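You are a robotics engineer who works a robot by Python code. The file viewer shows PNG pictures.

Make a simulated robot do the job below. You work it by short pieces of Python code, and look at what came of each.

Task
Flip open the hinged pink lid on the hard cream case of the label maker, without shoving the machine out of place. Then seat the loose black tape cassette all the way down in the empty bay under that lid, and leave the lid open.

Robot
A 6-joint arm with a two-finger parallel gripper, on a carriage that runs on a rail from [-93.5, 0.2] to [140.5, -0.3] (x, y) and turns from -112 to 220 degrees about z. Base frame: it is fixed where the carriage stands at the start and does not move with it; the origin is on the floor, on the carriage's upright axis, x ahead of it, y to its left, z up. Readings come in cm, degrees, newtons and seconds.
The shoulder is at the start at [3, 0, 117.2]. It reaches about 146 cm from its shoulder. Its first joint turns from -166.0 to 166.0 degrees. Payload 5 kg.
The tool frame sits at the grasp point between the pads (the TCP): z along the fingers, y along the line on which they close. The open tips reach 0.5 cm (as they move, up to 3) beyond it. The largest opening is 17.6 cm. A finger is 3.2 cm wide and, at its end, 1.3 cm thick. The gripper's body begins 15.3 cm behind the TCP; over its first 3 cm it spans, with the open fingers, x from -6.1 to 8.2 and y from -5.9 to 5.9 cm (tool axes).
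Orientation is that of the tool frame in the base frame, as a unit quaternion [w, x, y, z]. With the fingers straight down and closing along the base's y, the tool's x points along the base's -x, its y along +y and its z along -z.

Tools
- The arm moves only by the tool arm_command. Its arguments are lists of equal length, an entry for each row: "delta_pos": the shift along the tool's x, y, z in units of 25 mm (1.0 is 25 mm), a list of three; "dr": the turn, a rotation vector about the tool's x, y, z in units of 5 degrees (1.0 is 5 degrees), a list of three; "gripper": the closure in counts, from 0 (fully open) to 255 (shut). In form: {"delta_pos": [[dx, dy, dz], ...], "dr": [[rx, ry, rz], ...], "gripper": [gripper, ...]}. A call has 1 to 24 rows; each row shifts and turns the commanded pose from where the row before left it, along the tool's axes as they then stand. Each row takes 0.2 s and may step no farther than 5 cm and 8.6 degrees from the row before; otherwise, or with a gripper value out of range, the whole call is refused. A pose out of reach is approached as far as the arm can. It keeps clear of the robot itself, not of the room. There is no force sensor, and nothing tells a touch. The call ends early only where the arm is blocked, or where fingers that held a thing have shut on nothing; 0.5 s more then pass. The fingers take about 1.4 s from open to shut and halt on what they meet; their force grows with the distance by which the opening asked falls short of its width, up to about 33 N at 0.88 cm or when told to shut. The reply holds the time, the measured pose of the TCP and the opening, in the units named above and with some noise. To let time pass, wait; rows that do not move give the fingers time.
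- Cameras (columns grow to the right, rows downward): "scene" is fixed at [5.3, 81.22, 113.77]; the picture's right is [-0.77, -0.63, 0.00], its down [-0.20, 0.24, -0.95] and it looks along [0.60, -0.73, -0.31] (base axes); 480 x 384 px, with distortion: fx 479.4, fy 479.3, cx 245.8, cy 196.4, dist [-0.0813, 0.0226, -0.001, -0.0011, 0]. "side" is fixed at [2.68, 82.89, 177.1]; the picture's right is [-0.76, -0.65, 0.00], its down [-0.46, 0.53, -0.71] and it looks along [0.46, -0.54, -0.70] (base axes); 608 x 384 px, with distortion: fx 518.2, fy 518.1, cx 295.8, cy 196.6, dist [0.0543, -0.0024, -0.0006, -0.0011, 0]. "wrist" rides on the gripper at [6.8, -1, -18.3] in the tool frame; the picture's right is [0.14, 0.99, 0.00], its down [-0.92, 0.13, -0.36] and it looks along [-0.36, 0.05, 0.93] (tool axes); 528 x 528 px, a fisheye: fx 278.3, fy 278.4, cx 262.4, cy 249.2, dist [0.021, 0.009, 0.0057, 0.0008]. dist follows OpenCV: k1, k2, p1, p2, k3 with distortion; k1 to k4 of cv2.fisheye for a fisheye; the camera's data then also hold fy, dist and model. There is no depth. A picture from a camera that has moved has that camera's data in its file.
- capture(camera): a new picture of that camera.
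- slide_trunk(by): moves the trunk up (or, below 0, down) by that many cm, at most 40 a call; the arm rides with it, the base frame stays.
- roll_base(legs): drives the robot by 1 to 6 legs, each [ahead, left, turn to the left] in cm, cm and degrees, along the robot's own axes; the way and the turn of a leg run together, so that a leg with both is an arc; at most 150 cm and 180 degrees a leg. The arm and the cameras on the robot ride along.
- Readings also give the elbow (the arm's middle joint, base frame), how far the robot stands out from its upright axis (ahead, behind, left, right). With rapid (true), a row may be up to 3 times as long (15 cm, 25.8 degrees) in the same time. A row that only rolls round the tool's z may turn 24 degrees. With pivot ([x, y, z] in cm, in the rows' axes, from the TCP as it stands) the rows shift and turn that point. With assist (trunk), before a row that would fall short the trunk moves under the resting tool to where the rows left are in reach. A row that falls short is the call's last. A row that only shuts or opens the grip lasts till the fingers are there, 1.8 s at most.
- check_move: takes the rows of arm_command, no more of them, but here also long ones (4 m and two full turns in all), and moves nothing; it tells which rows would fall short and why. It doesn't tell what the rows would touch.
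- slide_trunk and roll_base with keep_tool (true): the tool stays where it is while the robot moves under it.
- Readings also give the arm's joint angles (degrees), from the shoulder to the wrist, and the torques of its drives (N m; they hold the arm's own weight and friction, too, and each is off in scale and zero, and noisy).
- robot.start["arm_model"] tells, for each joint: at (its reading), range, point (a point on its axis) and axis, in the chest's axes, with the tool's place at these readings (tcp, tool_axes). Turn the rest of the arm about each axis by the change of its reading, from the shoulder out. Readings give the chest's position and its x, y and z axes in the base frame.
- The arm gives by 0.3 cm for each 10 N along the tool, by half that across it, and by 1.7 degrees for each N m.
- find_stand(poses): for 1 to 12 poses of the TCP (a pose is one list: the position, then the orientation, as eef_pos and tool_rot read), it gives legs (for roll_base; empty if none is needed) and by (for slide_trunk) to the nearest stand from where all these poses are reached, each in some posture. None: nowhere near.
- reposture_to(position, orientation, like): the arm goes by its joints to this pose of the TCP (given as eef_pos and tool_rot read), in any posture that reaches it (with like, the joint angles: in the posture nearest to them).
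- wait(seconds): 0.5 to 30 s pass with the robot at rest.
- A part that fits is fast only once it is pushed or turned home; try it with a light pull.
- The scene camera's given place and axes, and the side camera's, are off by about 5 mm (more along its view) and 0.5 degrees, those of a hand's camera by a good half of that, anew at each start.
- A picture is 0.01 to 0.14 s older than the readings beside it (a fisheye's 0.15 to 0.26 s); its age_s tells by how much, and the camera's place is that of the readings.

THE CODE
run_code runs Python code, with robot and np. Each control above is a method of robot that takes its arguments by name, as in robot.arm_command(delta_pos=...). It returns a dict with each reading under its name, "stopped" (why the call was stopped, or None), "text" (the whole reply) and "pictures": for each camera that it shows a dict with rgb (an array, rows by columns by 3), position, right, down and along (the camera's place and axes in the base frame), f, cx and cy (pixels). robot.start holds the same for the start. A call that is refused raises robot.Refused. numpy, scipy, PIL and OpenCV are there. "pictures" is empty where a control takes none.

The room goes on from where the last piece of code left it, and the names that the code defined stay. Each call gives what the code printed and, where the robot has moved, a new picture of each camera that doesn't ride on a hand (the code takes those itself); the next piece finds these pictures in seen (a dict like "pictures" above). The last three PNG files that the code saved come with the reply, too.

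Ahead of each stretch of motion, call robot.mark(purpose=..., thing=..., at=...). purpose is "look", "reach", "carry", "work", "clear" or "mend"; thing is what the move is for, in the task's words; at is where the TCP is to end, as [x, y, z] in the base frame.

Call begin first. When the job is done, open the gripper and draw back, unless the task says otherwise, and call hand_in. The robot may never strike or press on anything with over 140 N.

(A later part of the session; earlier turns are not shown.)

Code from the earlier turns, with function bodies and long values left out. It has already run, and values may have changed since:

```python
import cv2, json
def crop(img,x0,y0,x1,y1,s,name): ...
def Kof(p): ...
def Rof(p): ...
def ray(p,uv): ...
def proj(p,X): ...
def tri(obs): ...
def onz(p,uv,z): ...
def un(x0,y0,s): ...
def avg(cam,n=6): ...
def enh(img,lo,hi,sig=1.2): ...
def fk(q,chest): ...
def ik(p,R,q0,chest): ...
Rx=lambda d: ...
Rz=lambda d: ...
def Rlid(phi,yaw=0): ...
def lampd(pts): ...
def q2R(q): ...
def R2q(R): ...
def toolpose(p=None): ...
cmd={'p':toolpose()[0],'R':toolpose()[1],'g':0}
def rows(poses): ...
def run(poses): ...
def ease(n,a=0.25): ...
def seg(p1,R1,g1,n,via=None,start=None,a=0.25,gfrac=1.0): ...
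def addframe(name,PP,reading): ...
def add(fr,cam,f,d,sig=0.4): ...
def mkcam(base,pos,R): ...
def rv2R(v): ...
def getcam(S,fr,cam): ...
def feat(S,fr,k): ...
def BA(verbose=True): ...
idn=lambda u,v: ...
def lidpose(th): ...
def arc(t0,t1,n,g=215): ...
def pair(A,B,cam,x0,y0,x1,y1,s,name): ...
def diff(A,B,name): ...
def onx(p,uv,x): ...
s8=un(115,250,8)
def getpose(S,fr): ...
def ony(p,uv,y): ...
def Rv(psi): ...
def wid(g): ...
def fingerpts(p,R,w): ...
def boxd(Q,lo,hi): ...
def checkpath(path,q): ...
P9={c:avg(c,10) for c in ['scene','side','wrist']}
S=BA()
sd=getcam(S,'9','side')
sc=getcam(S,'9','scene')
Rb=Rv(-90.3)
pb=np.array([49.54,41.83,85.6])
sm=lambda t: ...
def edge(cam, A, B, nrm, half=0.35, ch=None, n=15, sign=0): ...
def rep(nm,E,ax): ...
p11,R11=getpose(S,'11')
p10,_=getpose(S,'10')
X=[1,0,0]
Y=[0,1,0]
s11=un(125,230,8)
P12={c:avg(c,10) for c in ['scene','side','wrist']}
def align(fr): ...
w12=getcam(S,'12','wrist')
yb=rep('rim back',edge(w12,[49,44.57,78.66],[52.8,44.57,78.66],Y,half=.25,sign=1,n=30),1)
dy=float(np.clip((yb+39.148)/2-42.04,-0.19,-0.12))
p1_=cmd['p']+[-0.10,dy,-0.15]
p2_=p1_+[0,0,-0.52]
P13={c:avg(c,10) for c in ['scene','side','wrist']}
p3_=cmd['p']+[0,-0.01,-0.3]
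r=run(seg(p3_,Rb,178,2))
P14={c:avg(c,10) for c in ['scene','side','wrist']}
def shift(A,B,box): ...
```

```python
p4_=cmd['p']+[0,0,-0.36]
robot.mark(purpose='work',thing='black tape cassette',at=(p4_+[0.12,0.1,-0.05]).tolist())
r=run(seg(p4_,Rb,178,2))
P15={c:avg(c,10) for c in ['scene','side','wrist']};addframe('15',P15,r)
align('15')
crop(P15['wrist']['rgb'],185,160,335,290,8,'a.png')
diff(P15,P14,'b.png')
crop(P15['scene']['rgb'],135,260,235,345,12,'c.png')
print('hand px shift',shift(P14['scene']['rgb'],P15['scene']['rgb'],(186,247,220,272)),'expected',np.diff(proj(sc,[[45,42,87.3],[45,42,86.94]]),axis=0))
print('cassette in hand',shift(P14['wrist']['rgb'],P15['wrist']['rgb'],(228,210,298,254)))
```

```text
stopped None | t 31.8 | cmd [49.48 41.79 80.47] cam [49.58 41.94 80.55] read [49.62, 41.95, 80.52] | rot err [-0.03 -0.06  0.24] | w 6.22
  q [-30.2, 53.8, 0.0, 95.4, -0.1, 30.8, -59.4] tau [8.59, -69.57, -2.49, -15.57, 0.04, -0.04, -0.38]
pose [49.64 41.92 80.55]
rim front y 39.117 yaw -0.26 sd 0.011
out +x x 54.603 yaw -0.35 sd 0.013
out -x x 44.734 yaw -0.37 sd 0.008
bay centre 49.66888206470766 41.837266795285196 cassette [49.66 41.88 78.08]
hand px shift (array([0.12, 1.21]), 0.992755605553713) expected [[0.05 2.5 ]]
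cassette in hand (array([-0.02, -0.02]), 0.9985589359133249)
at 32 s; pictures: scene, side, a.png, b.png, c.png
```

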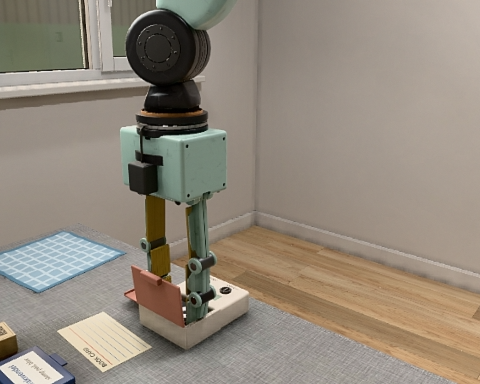

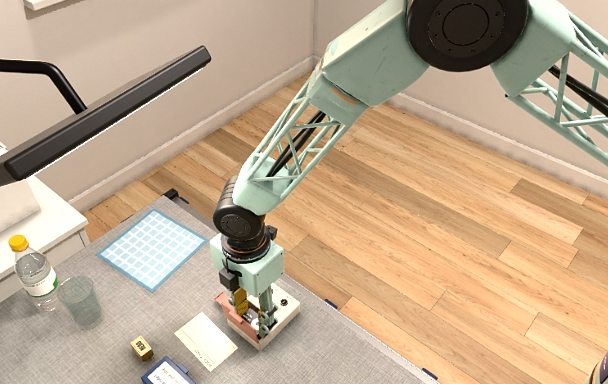

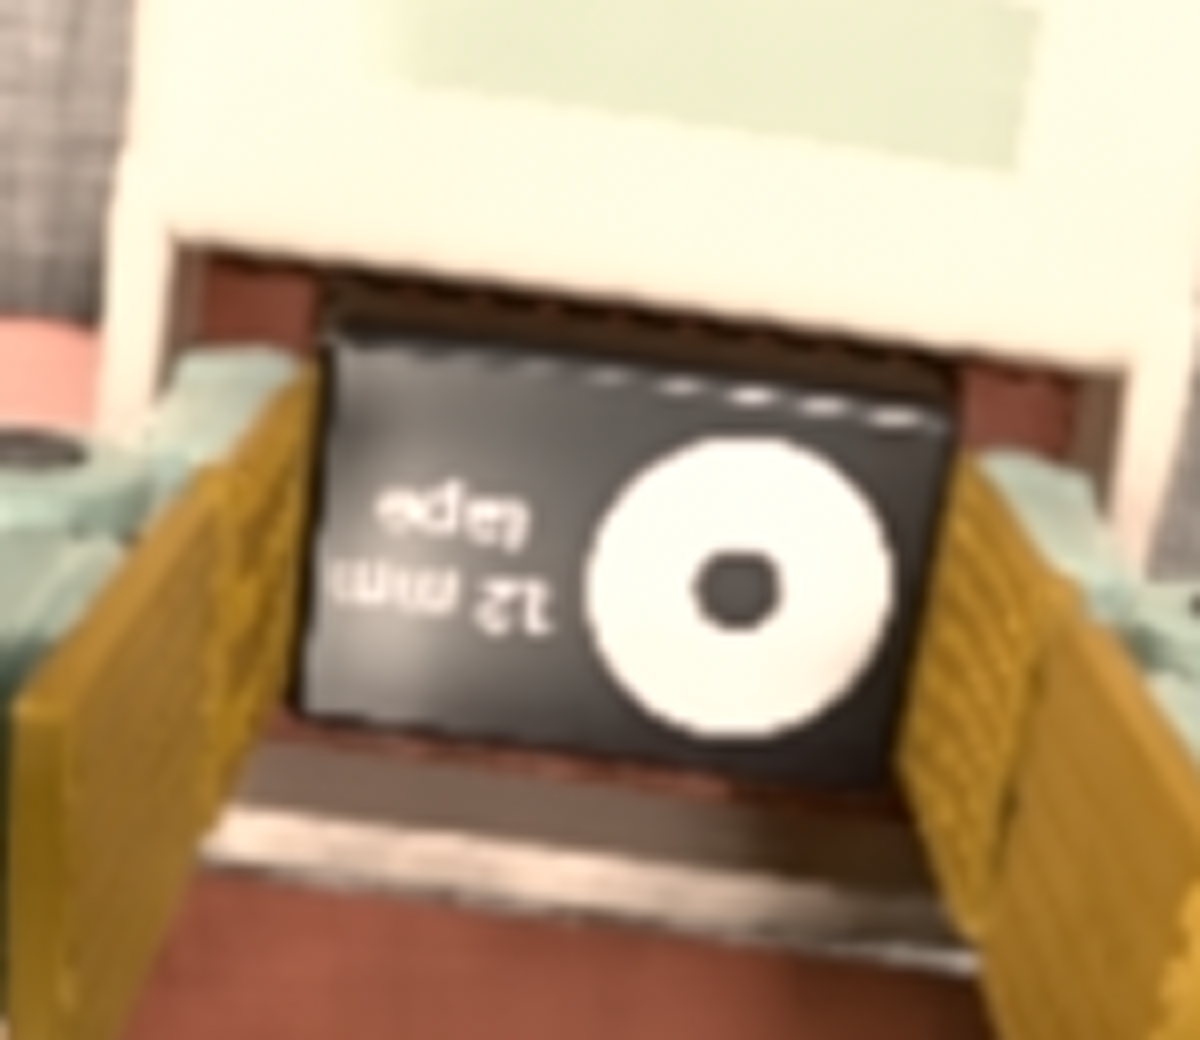

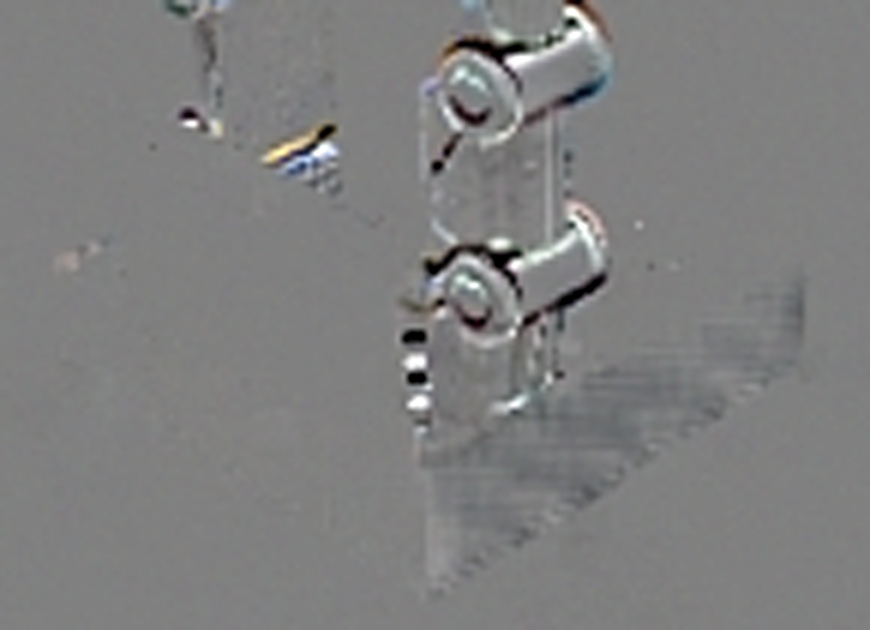

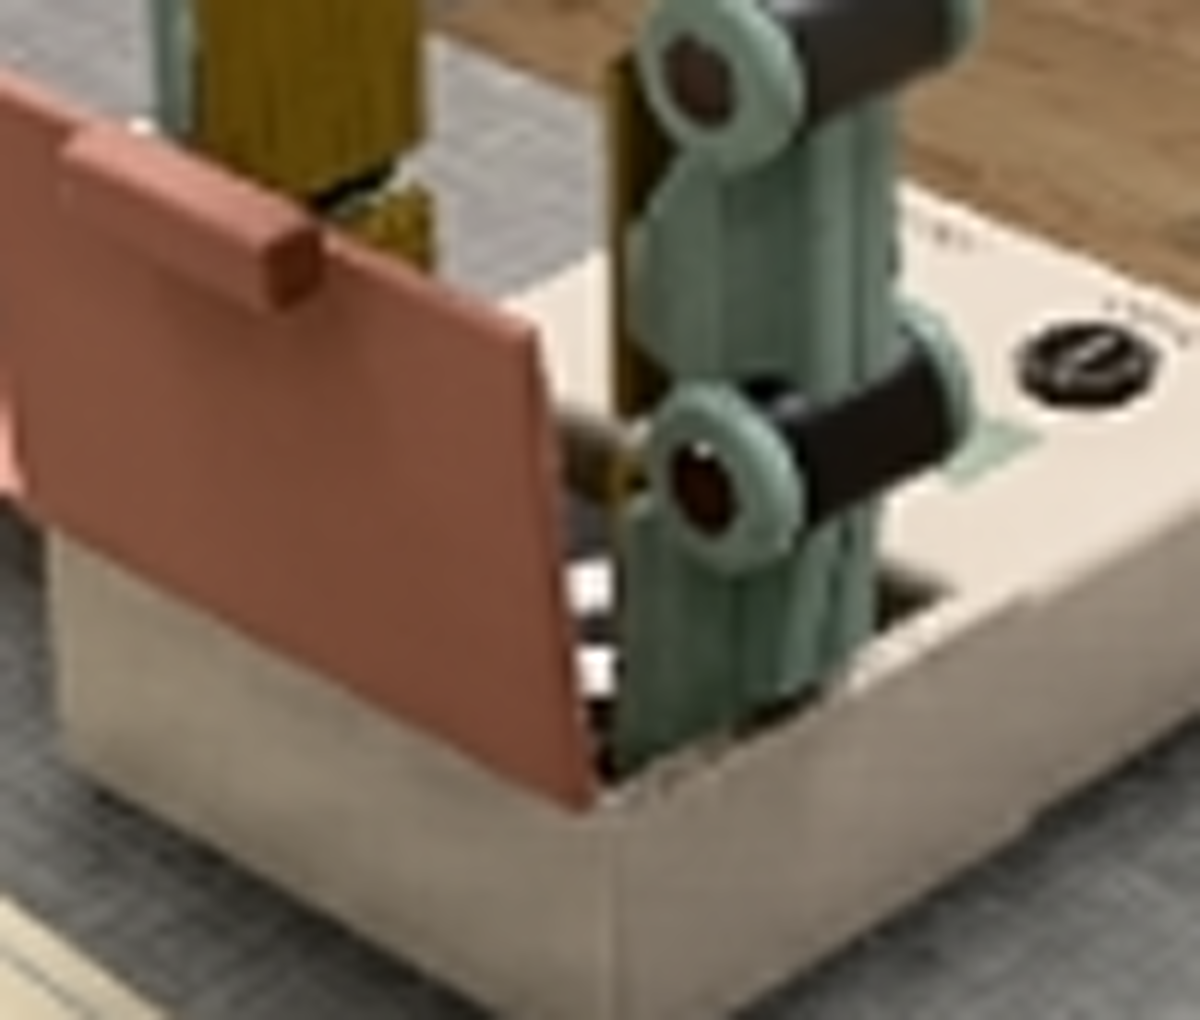

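```python
robot.mark(purpose='clear',thing='black tape cassette',at=[49.5,35,92])
r=run([(p4_,Rb,163)])
P16={c:avg(c,10) for c in ['scene','side','wrist']};addframe('16',P16,r)
A,B=P15['wrist']['rgb'],P16['wrist']['rgb']
print('left finger',shift(A,B,(188,220,216,262)),'right',shift(A,B,(304,238,332,272)),'cassette',shift(A,B,(232,212,296,252)))
crop(P16['wrist']['rgb'],185,160,335,290,8,'a.png')
diff(P16,P15,'b.png')
```

```text
stopped None | t 32.7 | cmd [49.48 41.79 80.47] cam [49.59 41.94 80.5 ] read [49.64, 41.95, 80.47] | rot err [-0.05 -0.01  0.22] | w 6.33
  q [-30.2, 53.8, 0.0, 95.3, -0.1, 30.9, -59.4] tau [8.01, -71.36, -2.84, -14.65, -0.11, 0.0, -0.25]
left finger (array([-0.1,  0.1]), 0.9984490836993241) right (array([0.02, 0.17]), 0.9942523238995495) cassette (array([-0.06, -0.04]), 0.9982361498840602)
at 33 s; pictures: scene, side, a.png, b.png
```

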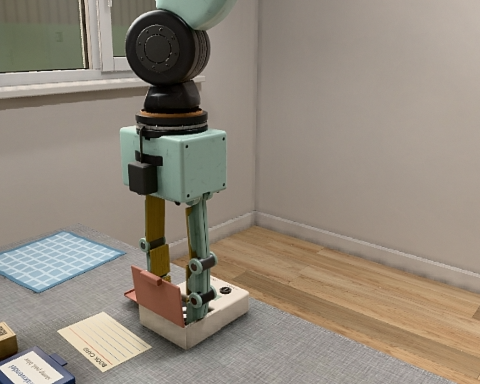

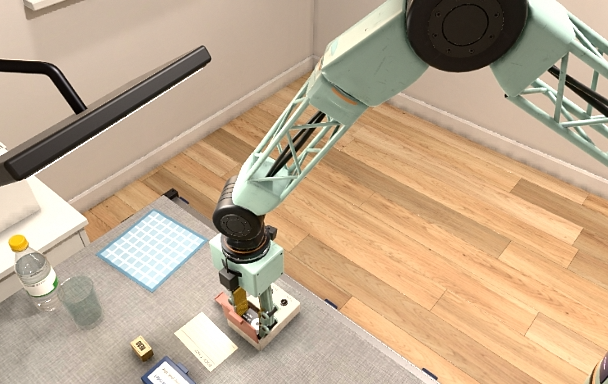

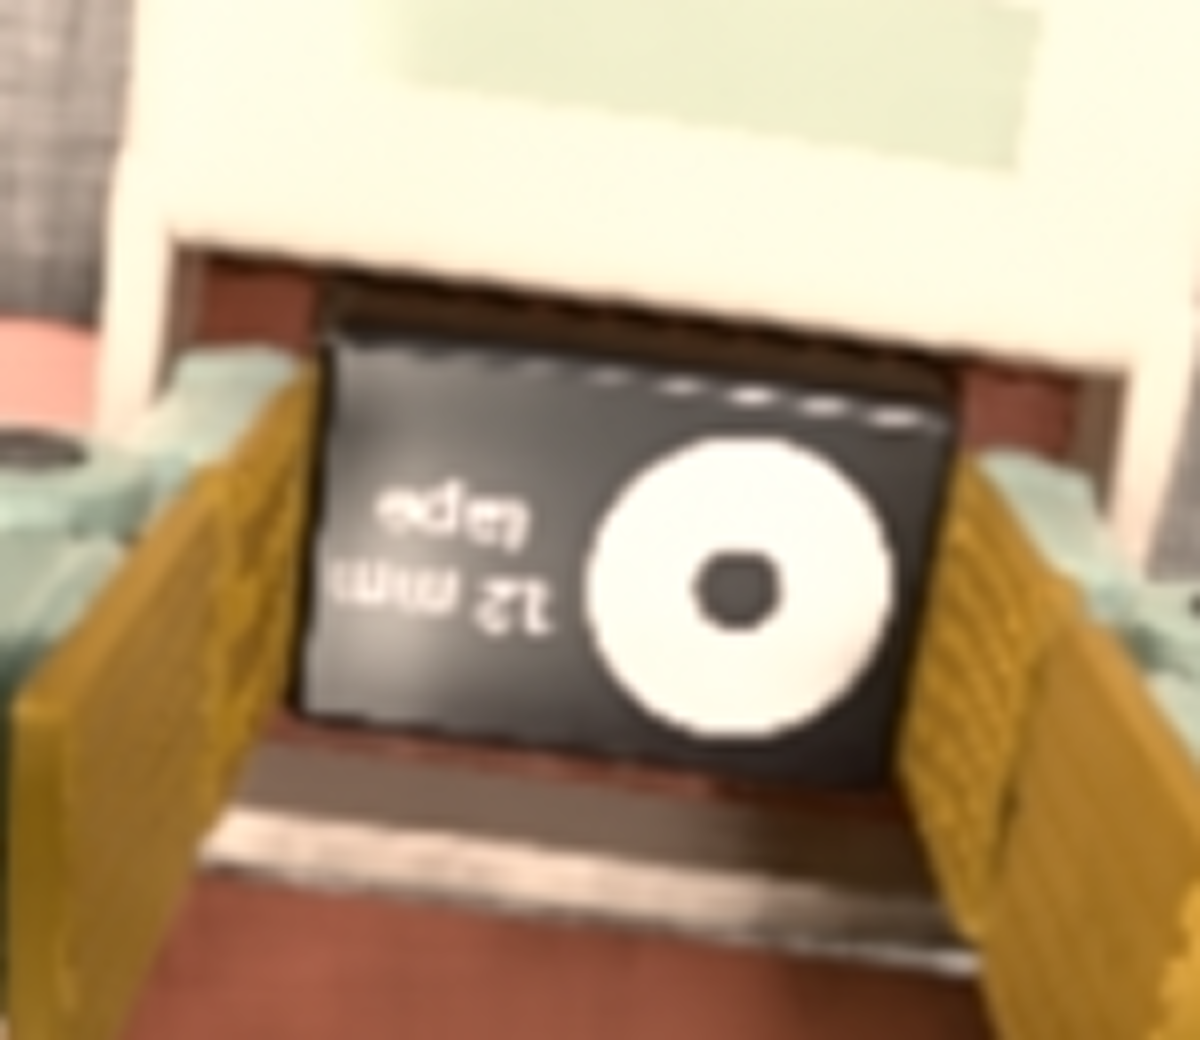

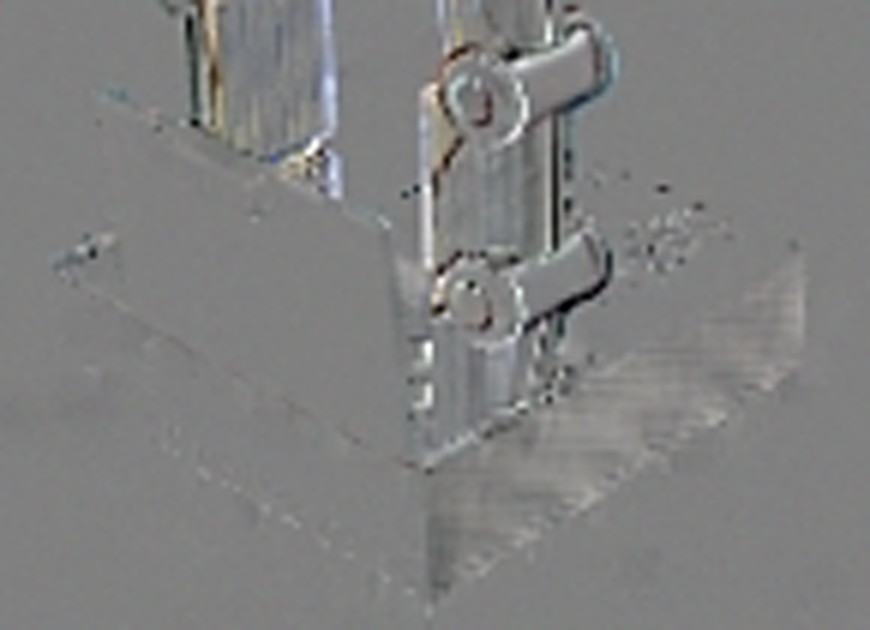

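```python
r=run(seg(p4_+[0,0,0.8],Rb,163,3))
P17={c:avg(c,10) for c in ['scene','side','wrist']};addframe('17',P17,r)
A,B=P15['wrist']['rgb'],P17['wrist']['rgb']
print('left finger',shift(A,B,(188,220,216,262)),'right',shift(A,B,(304,238,332,272)))
def scale(A,B,box):
    x0,y0,x1,y1=box;ga=cv2.cvtColor(A,cv2.COLOR_RGB2GRAY).astype(np.float32);gb=cv2.cvtColor(B,cv2.COLOR_RGB2GRAY).astype(np.float32)
    W=np.array([[1,0,x0],[0,1,y0]],np.float32);cc,W=cv2.findTransformECC(ga[y0:y1,x0:x1],gb,W,cv2.MOTION_AFFINE,(3,200,1e-6),None,3);return np.round(W,3).tolist(),cc
print('cassette',scale(A,B,(232,212,296,252)))
crop(P17['wrist']['rgb'],185,160,335,290,8,'a.png')
diff(P17,P14,'b.png')
```

```text
stopped None | t 33.6 | cmd [49.48 41.79 81.27] cam [49.61 41.81 81.14] read [49.59, 41.93, 81.14] | rot err [-0.03 -0.11  0.16] | w 6.33
  q [-30.2, 53.4, 0.0, 95.5, -0.2, 31.1, -59.4] tau [8.23, -76.23, -2.39, -16.53, 0.0, 0.11, -0.32]
left finger (array([-2.1 , -0.29]), 0.9818960593677676) right (array([1.61, 0.56]), 0.9421230663221045)
cassette ([[0.9869999885559082, 0.010999999940395355, 232.1320037841797], [-0.004999999888241291, 0.9860000014305115, 211.6179962158203]], 0.9952993158903437)
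at 34 s; pictures: scene, side, a.png, b.png
```

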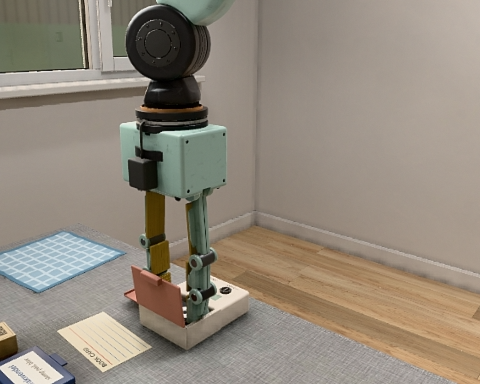

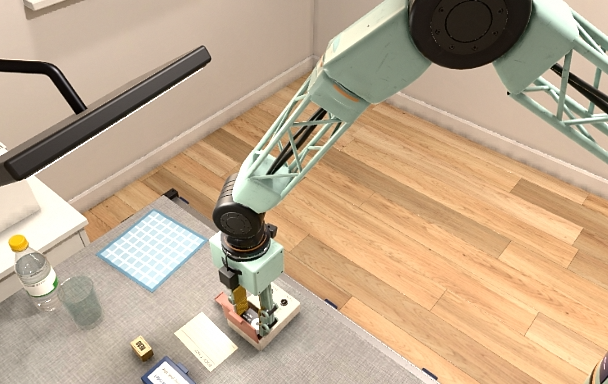

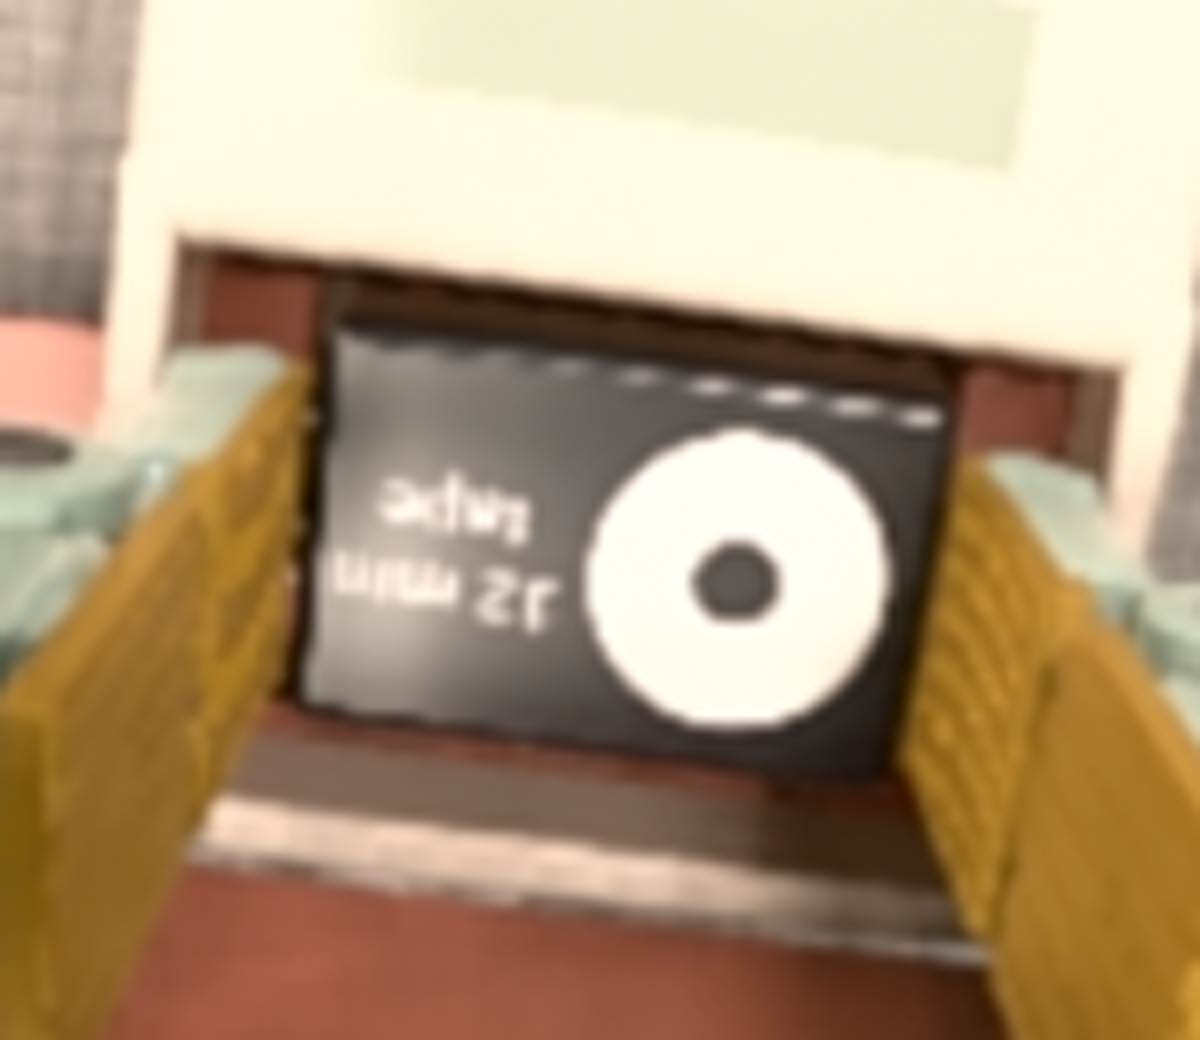

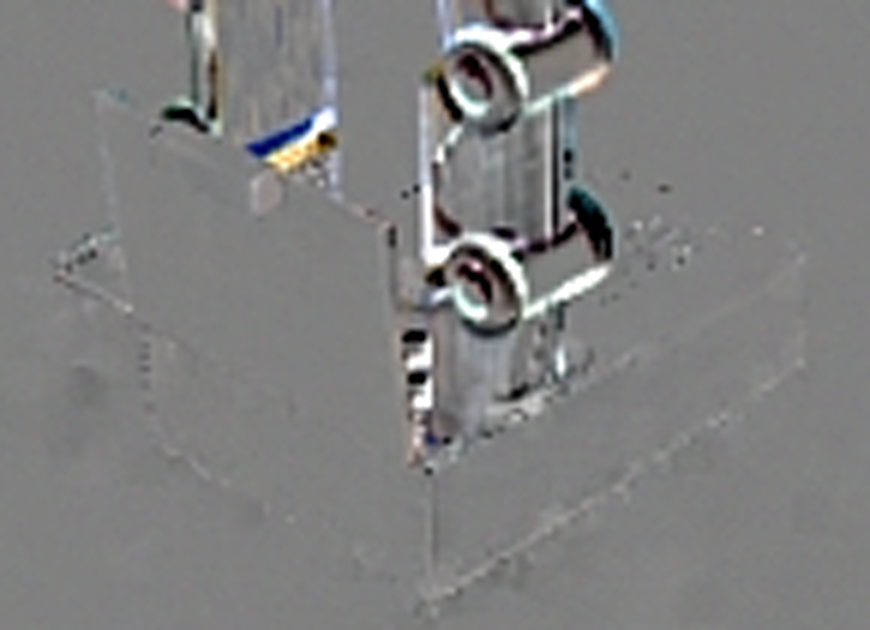

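```python
p0_=cmd['p'].copy()
base=seg([49.5,33,91.5],Rb,163,11,via=[p0_+[0,0,4],p0_+[0,0,9]],a=0.35)
path=[(p,R,163-np.clip((p[2]-p0_[2]-2.2)/7,0,1)*163) for p,R,g in base]
for p,R,g in path: print(p,round(g))
robot.mark(purpose='clear',thing='black tape cassette',at=[49.5,33,91.5])
r=run(path)
P18={c:avg(c,10) for c in ['scene','side','wrist']};addframe('18',P18,r)
crop(P18['wrist']['rgb'],185,170,335,320,7,'a.png')
crop(P18['side']['rgb'],210,270,310,355,11,'b.png')
crop(P18['scene']['rgb'],115,250,260,355,8,'c.png')
```

```text
[49.48 41.79 81.49] 163
[49.48 41.79 82.16] 163
[49.48 41.75 83.29] 163
[49.48 41.58 84.89] 130
[49.48 41.09 86.61] 90
[49.48 40.16 88.2 ] 53
[49.49 38.65 89.59] 20
[49.49 36.64 90.62] 0
[49.5  34.78 91.17] 0
[49.5  33.47 91.43] 0
[49.5 33.  91.5] 0
stopped None | t 36.2 | cmd [49.5 33.  91.5] cam [49.72 32.94 91.33] read [49.74, 33.16, 91.41] | rot err [-0.07 -0.07 -0.04] | w 17.55
  q [-24.6, 44.1, 0.0, 101.0, -0.1, 34.8, -64.6] tau [7.68, -69.71, -2.95, -17.95, 0.07, -0.03, -0.41]
at 36 s; pictures: scene, side, a.png, b.png, c.png
```

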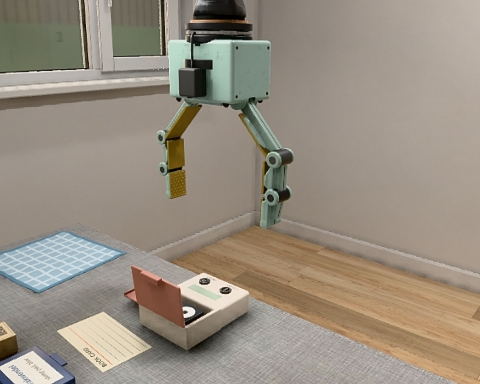

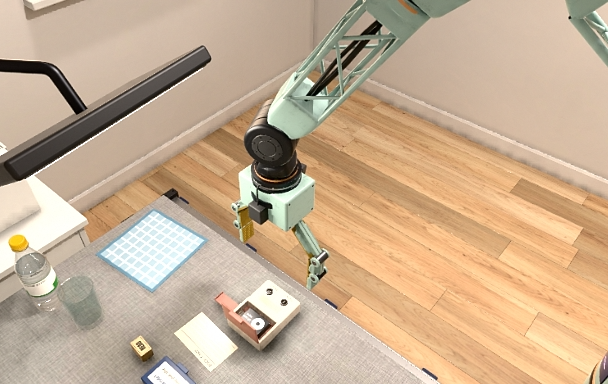

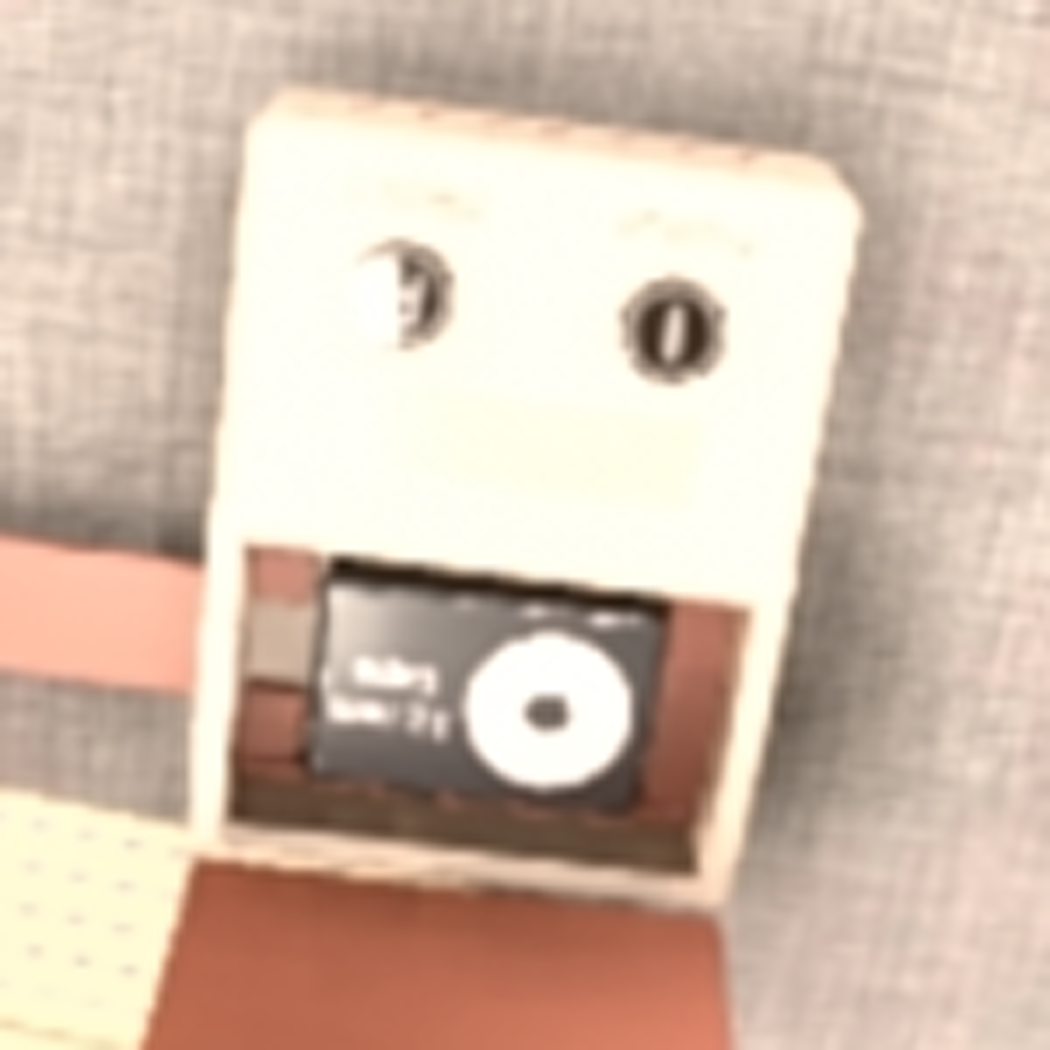

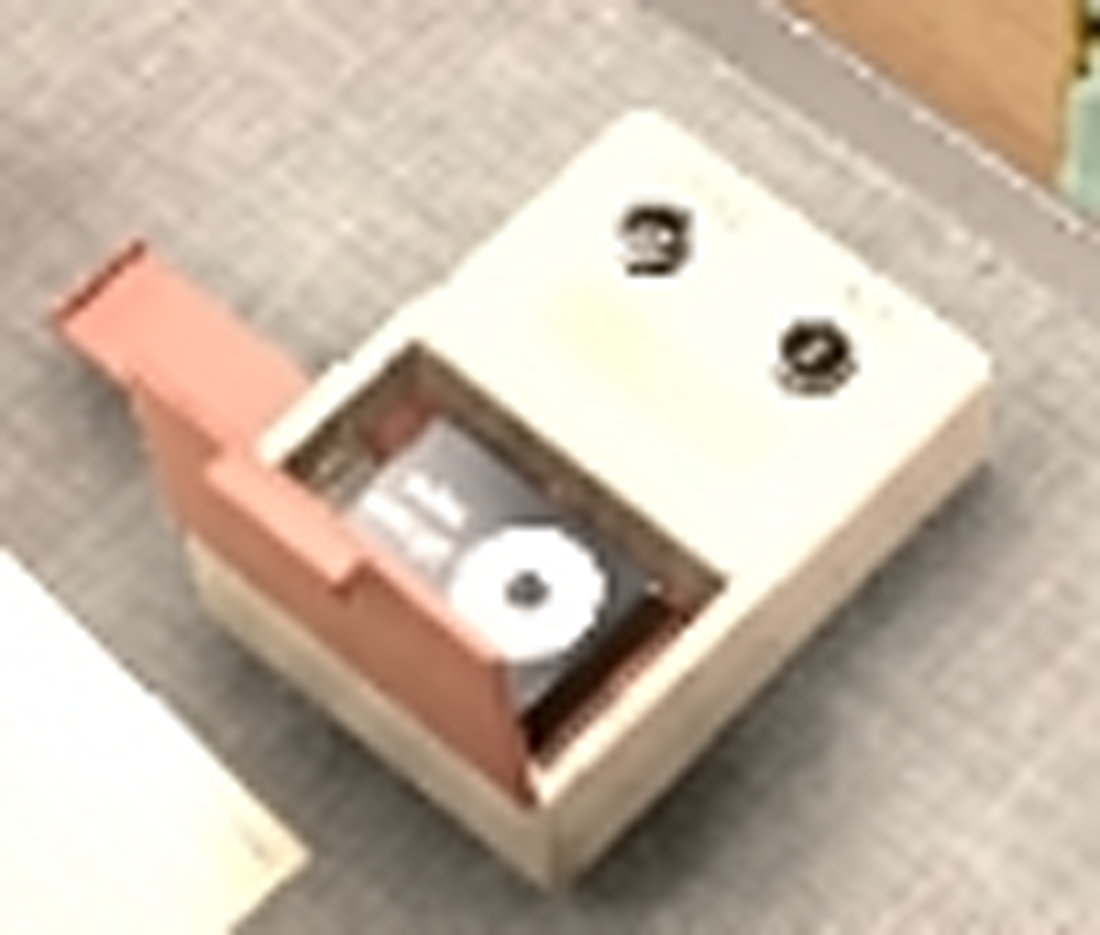

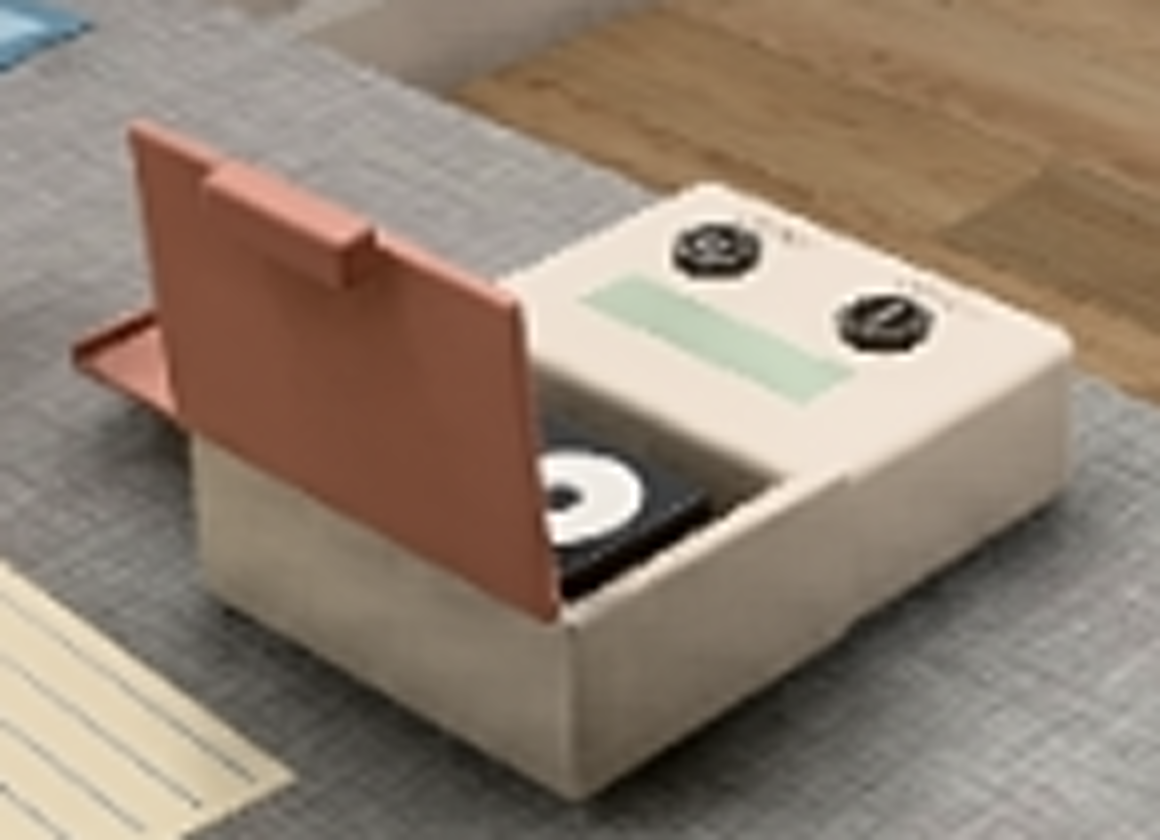

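```python
w18=getcam(S,'18','wrist');uw=un(185,170,7);us=un(210,270,11)
hub=tri([(w18,uw(547,712)),(sd,us(526,589)),(sc,s8(563,497))]);print('hub',hub)
print('rim',tri([(w18,uw(755,606)),(sd,us(730,583)),(sc,s8(788,480))]))
print('front corners',tri([(w18,uw(326,578)),(sd,us(441,411))]),tri([(w18,uw(668,617)),(sd,us(668,586)),(sc,s8(712,495))]))
print('cassette height',S['Xcass hub'][2]-74.93,'-> bottom',hub[0][2]-(S['Xcass hub'][2]-74.93))
print('floor',ony(sc,s11(540,676),39.70)[2],'guide top',ony(sc,s11(540,660),39.70)[2])
A=onx(sc,s8(553,622),44.76);B=onx(sc,s8(513,315),44.8);d=B-A;print('lid',np.degrees(np.arctan2(d[2],-d[1])))
print('machine shift',S['Xnb1']-S['Xbtn1'],S['Xnb2']-S['Xbtn2'],shift(P9['scene']['rgb'],P18['scene']['rgb'],(196,270,252,300)))
```

```text
hub (array([48.57, 41.66, 77.98]), [0.02, 0.03, 0.04])
rim (array([45.4 , 39.07, 78.38]), [0.12, 0.08, 0.06])
front corners (array([52.8 , 39.74, 77.77]), [0.04, 0.04]) (array([46.69, 39.68, 77.78]), [0.05, 0.11, 0.1])
cassette height 1.7662659548274746 -> bottom 76.2128287460249
floor 76.46057796803466 guide top 76.80416947101185
lid 95.53498879709868
machine shift [0.02 0.51 0.03] [0.02 0.48 0.04] (array([0.02, 0.02]), 0.999260796435374)
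at 36 s; pictures: none, as the robot has not moved
```

Request:
hand_in()

```text
Handed in.
```

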